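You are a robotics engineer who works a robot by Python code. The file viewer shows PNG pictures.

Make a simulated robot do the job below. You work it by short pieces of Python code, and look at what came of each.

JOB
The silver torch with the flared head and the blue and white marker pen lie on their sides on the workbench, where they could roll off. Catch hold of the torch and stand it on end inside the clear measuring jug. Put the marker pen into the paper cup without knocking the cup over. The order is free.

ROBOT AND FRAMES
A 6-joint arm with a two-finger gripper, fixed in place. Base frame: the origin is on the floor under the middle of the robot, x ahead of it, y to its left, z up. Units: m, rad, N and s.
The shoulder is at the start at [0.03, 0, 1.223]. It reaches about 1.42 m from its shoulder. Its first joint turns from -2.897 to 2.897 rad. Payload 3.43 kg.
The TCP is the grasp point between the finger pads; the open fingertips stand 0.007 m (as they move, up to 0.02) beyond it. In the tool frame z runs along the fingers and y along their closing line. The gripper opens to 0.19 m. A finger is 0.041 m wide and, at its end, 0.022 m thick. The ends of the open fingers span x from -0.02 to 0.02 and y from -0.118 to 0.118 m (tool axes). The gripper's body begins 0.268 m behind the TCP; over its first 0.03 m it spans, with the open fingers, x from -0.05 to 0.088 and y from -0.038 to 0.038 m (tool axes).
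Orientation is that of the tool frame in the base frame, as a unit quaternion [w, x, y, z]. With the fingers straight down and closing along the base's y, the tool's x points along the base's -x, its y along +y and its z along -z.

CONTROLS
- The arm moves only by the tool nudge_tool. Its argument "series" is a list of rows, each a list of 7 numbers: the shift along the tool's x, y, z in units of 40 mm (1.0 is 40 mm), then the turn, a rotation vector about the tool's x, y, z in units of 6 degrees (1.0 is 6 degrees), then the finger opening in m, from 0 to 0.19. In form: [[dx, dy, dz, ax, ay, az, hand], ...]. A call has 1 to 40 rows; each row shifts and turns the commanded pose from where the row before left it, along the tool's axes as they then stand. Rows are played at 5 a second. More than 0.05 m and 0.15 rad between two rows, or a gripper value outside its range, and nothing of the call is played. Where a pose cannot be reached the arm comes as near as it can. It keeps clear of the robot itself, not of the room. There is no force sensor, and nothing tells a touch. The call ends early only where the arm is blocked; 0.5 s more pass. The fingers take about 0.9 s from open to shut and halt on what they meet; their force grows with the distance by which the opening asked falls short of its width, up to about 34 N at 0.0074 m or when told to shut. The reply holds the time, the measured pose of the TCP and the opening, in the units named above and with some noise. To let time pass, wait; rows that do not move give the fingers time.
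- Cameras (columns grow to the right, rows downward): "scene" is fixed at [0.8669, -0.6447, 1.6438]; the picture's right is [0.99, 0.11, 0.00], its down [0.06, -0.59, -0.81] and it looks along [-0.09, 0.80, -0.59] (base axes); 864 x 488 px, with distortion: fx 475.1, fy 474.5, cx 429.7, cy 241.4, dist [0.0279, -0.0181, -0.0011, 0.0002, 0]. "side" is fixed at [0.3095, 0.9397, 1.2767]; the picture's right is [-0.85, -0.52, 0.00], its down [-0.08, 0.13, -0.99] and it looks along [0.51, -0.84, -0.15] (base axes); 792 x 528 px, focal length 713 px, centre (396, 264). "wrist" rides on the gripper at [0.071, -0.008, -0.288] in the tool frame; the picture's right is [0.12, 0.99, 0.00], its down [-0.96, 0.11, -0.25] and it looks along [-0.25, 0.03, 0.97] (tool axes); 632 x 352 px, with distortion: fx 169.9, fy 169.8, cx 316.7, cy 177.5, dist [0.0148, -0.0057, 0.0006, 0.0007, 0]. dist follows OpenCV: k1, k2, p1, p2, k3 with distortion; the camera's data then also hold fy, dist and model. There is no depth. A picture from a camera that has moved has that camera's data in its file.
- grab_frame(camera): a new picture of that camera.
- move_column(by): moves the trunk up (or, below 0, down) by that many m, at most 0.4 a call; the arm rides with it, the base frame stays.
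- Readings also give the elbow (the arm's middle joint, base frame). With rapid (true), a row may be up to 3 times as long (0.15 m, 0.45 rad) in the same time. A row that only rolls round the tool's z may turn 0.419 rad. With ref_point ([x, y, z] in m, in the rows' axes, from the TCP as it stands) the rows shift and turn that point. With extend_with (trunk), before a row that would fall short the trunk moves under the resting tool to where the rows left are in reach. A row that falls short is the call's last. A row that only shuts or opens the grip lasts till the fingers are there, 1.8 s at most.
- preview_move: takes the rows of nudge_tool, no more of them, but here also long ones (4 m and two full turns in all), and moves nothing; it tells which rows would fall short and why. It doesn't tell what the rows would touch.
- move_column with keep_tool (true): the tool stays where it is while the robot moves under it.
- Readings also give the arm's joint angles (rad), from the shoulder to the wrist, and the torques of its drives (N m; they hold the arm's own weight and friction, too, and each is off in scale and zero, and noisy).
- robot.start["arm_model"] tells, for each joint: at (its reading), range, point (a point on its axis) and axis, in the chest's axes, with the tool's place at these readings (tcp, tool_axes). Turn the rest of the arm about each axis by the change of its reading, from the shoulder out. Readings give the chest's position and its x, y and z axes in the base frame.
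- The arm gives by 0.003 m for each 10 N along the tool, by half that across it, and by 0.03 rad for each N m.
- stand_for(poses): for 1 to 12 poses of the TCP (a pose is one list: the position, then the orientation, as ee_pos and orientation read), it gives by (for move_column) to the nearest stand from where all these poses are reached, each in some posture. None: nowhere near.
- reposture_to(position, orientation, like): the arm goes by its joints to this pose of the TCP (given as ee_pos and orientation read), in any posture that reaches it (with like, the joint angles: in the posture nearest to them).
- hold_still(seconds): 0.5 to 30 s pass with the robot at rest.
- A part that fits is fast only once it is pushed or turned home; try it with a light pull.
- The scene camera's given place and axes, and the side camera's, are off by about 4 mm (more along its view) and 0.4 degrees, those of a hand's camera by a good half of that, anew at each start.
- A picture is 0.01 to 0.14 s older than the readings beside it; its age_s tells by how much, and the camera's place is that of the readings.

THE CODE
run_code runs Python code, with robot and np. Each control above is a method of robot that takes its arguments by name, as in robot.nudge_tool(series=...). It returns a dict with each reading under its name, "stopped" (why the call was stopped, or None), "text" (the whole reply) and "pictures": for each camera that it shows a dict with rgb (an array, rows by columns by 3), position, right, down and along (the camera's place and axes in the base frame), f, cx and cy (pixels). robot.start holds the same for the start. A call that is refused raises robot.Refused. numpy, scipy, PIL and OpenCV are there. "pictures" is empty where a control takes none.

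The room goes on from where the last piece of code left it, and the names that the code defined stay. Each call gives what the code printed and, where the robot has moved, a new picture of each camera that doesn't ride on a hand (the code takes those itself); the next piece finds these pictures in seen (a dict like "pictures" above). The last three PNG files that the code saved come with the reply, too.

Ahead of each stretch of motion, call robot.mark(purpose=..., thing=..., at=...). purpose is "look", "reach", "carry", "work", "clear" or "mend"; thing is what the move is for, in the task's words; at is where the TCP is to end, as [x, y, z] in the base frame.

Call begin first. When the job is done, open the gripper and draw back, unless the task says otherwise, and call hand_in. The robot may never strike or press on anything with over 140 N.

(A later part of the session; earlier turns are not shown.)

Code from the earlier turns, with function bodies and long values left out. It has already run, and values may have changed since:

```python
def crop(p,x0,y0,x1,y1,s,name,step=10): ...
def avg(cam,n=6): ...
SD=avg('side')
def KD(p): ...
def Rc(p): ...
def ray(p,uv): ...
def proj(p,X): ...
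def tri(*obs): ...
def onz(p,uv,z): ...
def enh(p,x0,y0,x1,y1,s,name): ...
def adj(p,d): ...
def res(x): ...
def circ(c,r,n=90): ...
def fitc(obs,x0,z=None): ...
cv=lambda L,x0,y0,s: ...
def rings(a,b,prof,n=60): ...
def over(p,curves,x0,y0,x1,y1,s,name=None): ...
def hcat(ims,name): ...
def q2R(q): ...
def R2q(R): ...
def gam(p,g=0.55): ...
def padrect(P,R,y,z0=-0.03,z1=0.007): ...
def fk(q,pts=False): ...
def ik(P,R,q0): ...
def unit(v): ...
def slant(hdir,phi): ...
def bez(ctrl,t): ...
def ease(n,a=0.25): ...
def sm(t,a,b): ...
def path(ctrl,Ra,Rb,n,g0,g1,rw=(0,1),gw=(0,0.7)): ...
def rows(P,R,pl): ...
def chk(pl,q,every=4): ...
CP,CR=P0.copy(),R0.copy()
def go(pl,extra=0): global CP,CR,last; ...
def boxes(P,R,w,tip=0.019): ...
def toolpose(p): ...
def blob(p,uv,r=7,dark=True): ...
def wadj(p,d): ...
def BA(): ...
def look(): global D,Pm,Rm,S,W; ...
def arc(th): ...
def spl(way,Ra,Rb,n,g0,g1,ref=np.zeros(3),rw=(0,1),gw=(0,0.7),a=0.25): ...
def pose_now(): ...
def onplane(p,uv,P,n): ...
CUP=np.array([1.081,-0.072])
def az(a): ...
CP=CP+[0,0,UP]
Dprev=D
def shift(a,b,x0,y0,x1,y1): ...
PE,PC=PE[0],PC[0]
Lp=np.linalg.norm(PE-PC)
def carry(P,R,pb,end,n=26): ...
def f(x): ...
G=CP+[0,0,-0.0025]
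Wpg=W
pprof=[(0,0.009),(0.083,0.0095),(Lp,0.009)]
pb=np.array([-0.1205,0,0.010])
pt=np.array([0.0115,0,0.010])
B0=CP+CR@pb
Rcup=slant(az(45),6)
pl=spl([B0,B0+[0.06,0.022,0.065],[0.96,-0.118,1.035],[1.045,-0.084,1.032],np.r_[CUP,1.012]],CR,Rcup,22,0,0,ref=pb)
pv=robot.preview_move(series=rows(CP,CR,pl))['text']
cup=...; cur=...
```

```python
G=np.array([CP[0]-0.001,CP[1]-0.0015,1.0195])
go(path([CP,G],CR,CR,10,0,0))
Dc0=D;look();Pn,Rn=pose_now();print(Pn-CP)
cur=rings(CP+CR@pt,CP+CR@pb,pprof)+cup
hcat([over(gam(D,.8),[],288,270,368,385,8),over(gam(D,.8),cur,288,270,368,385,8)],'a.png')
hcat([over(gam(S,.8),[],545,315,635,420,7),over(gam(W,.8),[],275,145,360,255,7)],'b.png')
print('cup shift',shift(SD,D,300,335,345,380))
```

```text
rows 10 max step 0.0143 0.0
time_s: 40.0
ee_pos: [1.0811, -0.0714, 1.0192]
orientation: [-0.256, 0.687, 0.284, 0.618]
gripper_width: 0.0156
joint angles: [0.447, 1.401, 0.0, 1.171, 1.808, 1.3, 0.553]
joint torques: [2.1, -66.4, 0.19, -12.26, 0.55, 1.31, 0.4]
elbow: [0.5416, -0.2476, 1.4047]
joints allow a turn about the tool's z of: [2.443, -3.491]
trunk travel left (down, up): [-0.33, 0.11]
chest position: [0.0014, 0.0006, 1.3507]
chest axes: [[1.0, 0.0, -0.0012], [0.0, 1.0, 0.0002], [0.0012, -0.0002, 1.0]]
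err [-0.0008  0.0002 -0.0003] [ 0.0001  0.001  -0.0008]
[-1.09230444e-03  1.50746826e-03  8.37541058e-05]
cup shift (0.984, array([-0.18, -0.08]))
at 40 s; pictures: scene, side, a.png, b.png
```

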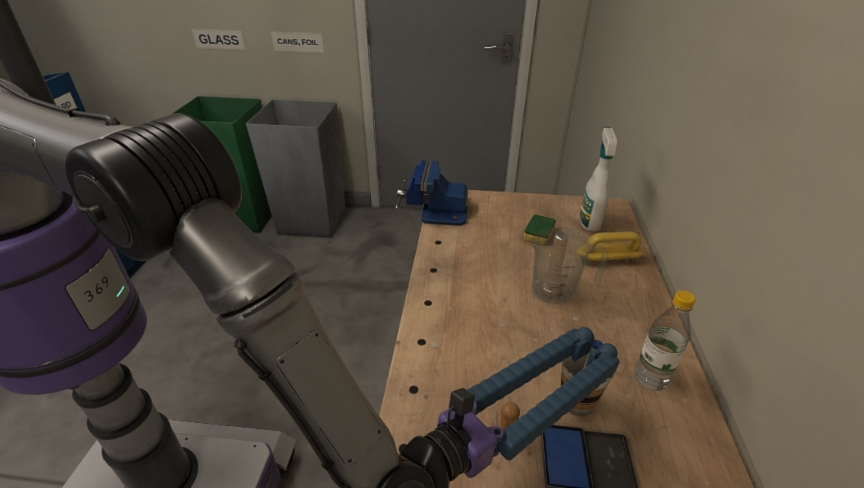

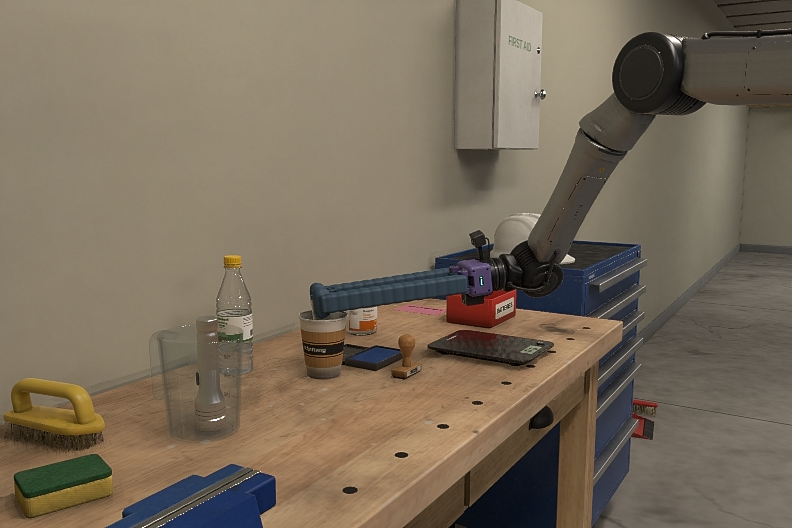

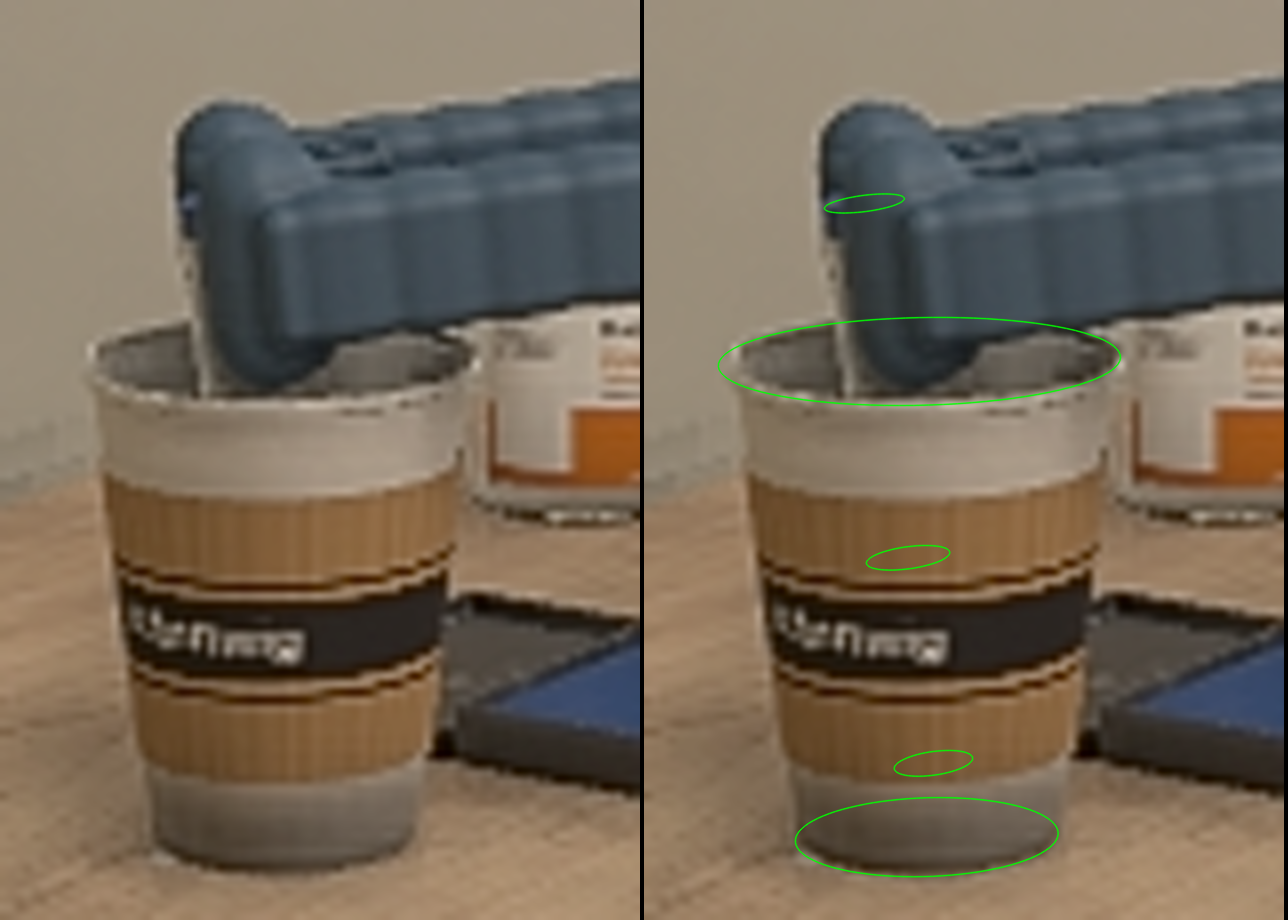

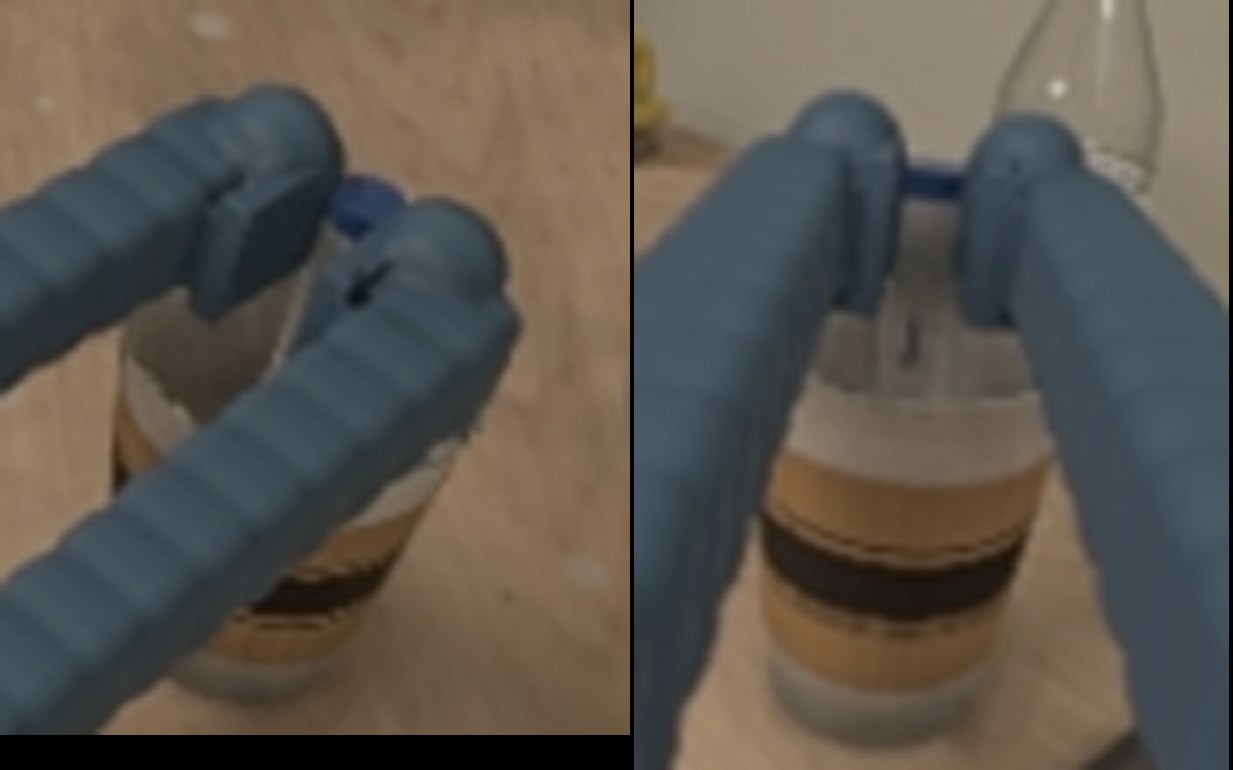

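```python
robot.mark(purpose='clear',thing='marker pen',at=[0.95,-0.17,1.14])
go([(CP,CR,0.015),(CP,CR,0.021),(CP,CR,0.027),(CP,CR,0.027)])
look()
hcat([over(gam(D,.8),cup,288,270,368,385,8),over(gam(S,.8),[],545,315,635,420,7)],'a.png')
crop(gam(W,.8),275,145,360,255,7,'b.png')
print('cup shift',shift(SD,D,300,335,345,380))
```

```text
rows 4 max step 0.0 0.0
time_s: 41.3
ee_pos: [1.081, -0.0715, 1.0194]
orientation: [-0.256, 0.688, 0.283, 0.618]
gripper_width: 0.0272
joint angles: [0.447, 1.401, 0.0, 1.173, 1.806, 1.299, 0.555]
joint torques: [2.15, -65.78, 0.28, -12.11, 0.62, 1.33, 0.32]
elbow: [0.5416, -0.2476, 1.4047]
joints allow a turn about the tool's z of: [2.443, -3.491]
trunk travel left (down, up): [-0.33, 0.11]
chest position: [0.0013, 0.0007, 1.3507]
chest axes: [[1.0, 0.0, -0.0011], [0.0, 1.0, 0.0], [0.0011, 0.0, 1.0]]
err [-0.0009  0.0001 -0.0001] [ 0.0008  0.0027 -0.0027]
cup shift (0.981, array([-0.17, -0.08]))
at 41 s; pictures: scene, side, a.png, b.png
```

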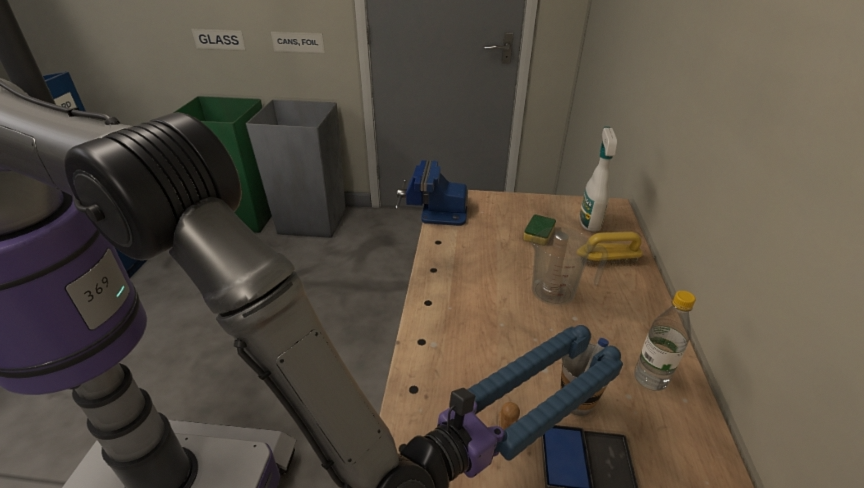

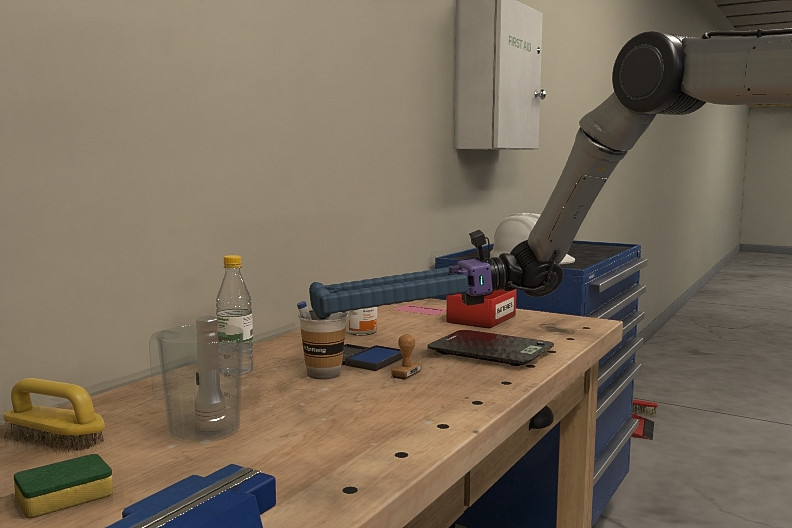

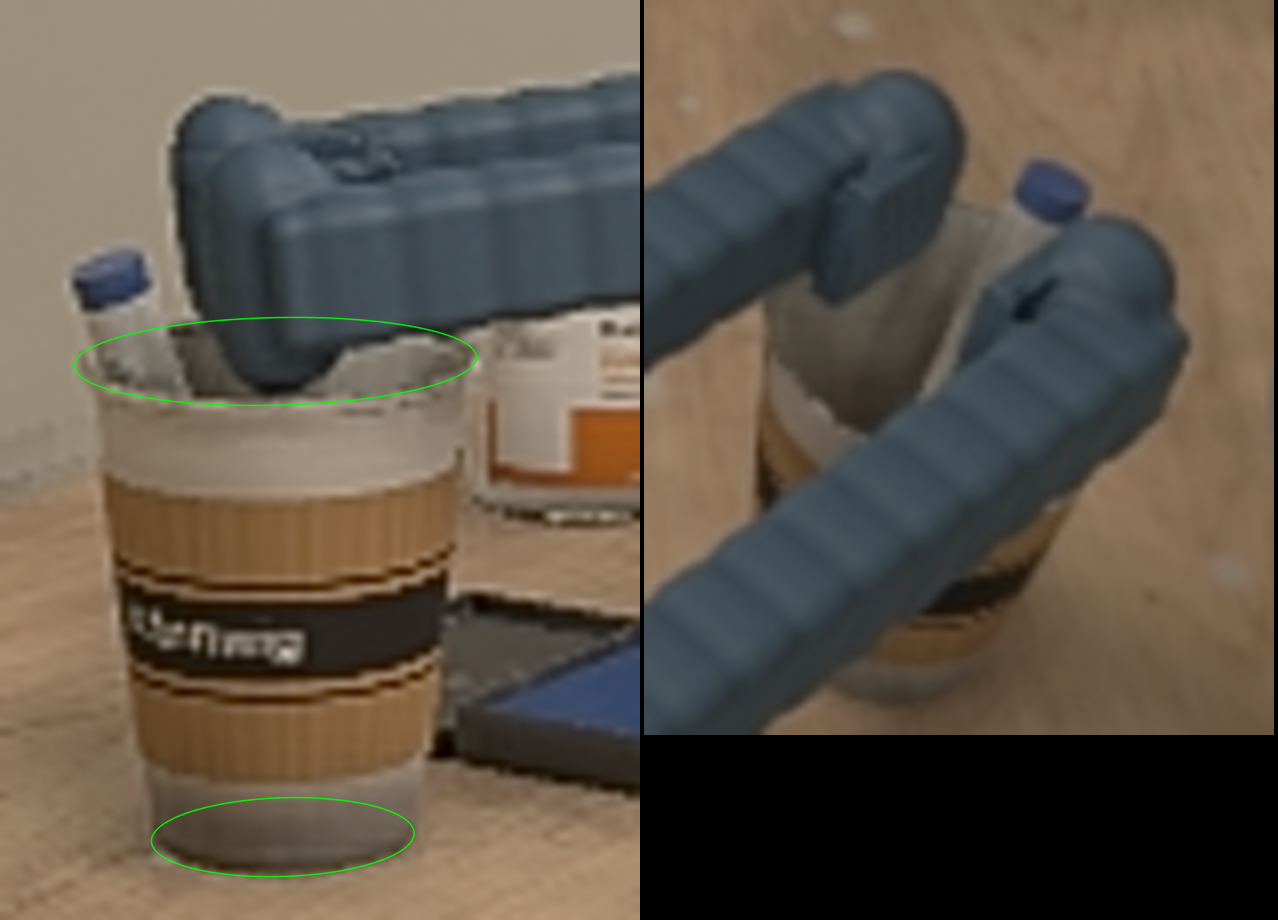

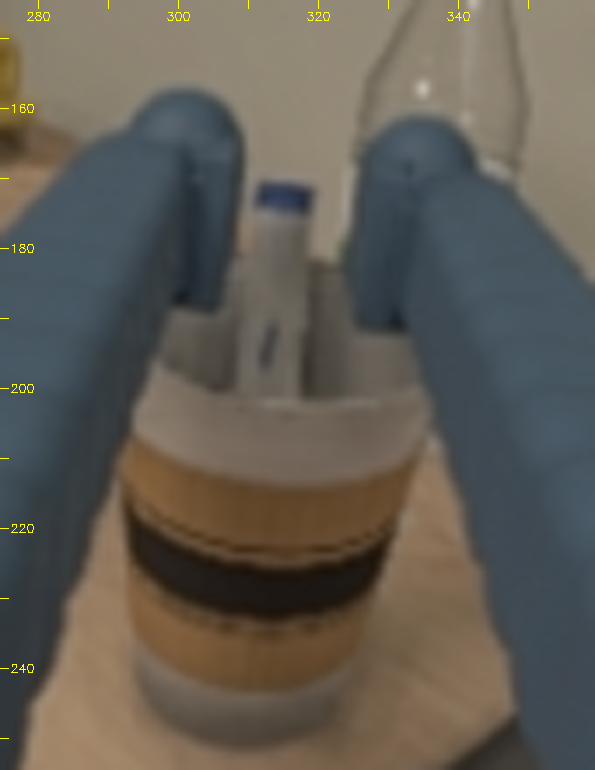

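```python
E=np.array([0.95,-0.17,1.14])
pl=path([CP,CP+[0,0,0.07],CP*0.5+E*0.5+[0,0,0.045],E],CR,CR,11,0.027,0.19,gw=(0.2,0.95))
chk(pl,np.array(last['joint angles']),5)
go(pl);look()
crop(gam(D,.8),0,240,560,528,2.5,'a.png',20)
crop(gam(S,.8),490,200,720,440,4,'b.png',20)
for n,b in dict(cup=(300,335,345,380),bottle=(218,252,250,310),stamp=(390,330,425,382),jar=(346,282,380,335),scale=(440,328,555,365),brush=(3,376,108,450),sponge=(10,452,115,520),pad=(345,343,392,372),box=(445,283,518,328)).items():
    try: print(n,shift(SD,D,*b))
    except Exception as e: print(n,'?')
print('torch',shift(Dprev,D,192,368,204,388))
```

```text
0 [ 1.082 -0.072  1.024] [0.45 1.41 1.15 1.8  1.3  0.57] 0.0 wrist [ 0.79 -0.36  1.07]
5 [ 1.025 -0.114  1.111] [0.52 1.23 1.37 1.74 1.35 0.54] 0.0 wrist [ 0.73 -0.41  1.15]
10 [ 0.95 -0.17  1.14] [0.63 1.15 1.5  1.65 1.41 0.49] 0.0 wrist [ 0.66 -0.46  1.18]
max dq [0.03 0.04 0.05 0.02 0.02 0.01]
rows 11 max step 0.0252 0.0
time_s: 43.8
ee_pos: [0.9486, -0.1691, 1.1382]
orientation: [-0.256, 0.688, 0.281, 0.618]
gripper_width: 0.1899
joint angles: [0.635, 1.148, 0.0, 1.518, 1.662, 1.408, 0.478]
joint torques: [2.57, -60.96, 0.35, -10.98, 0.55, 1.38, 0.37]
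elbow: [0.4637, -0.3211, 1.547]
joints allow a turn about the tool's z of: [2.443, -3.491]
trunk travel left (down, up): [-0.33, 0.11]
chest position: [0.001, 0.0006, 1.3507]
chest axes: [[1.0, 0.0, -0.001], [0.0, 1.0, 0.0001], [0.001, -0.0001, 1.0]]
err [-0.0014  0.0009 -0.0018] [ 0.0033  0.0037 -0.0054]
cup (0.993, array([-0.08, -0.04]))
bottle (0.961, array([-0.08,  0.09]))
stamp (0.984, array([-0.  , -0.08]))
jar (0.976, array([ 0.09, -0.04]))
scale (0.99, array([ 0.11, -0.09]))
brush (0.996, array([-0.17, -0.03]))
sponge (0.994, array([-0.13, -0.02]))
pad (0.994, array([ 0.02, -0.04]))
box (0.996, array([ 0.11, -0.06]))
torch (0.984, array([-0.21,  0.  ]))
at 44 s; pictures: scene, side, a.png, b.png
```

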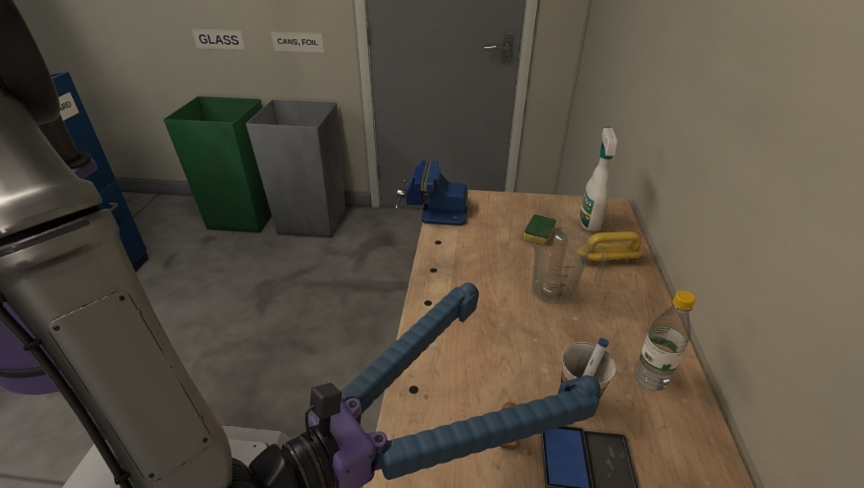

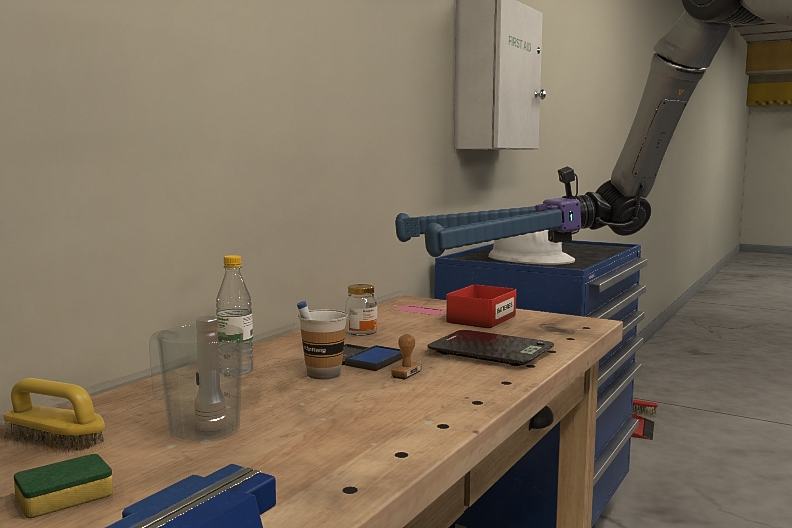

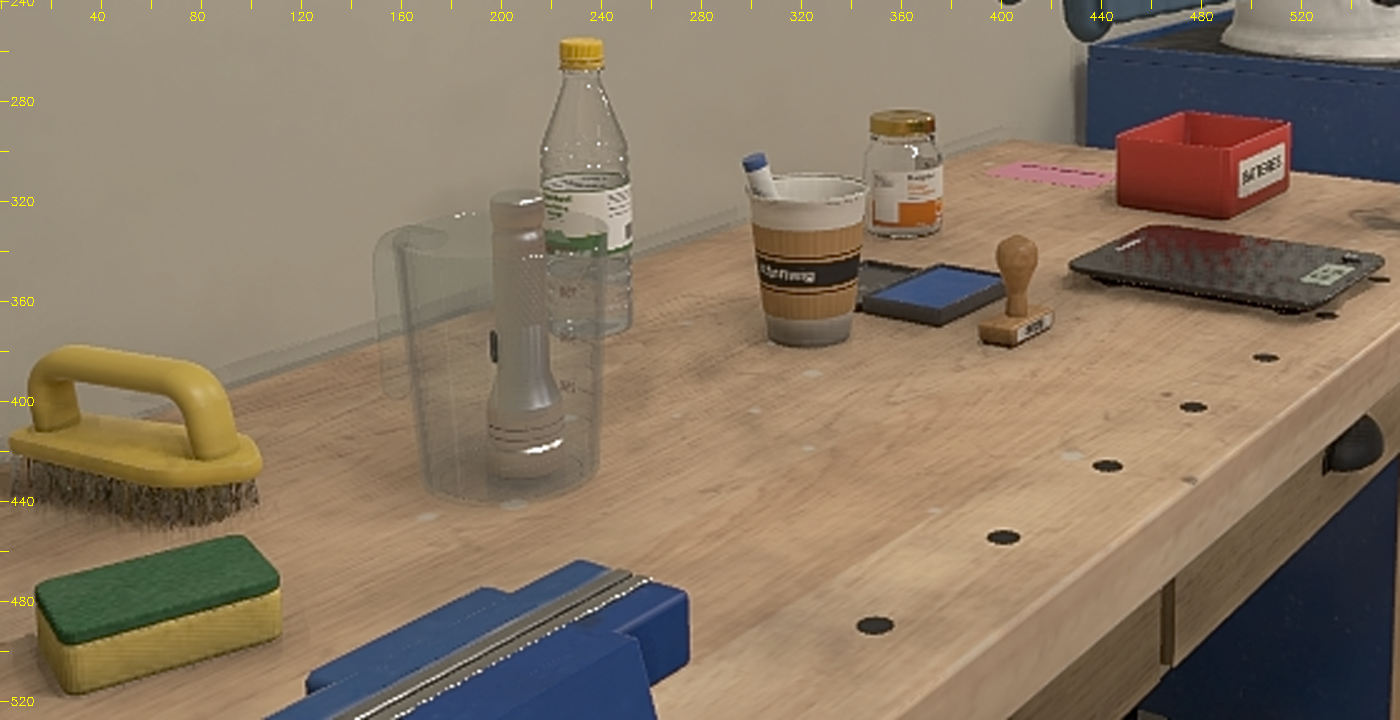

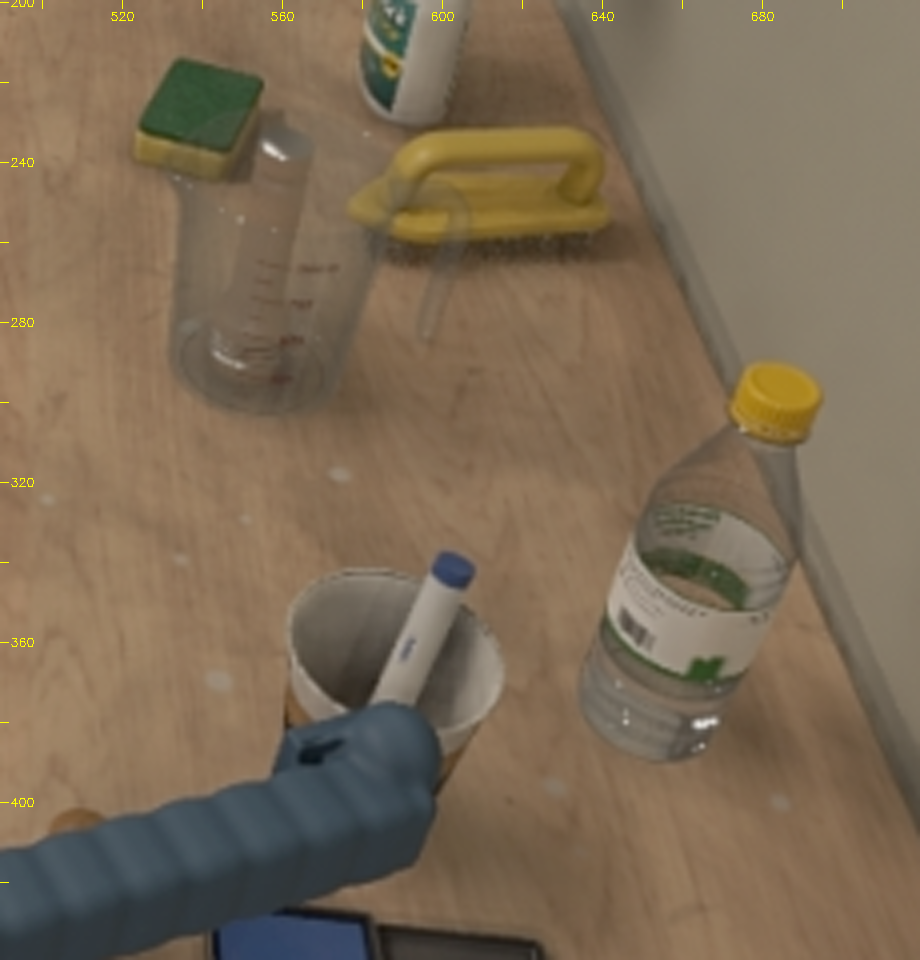

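Request:
hand_in()

```text
Handed in.
```

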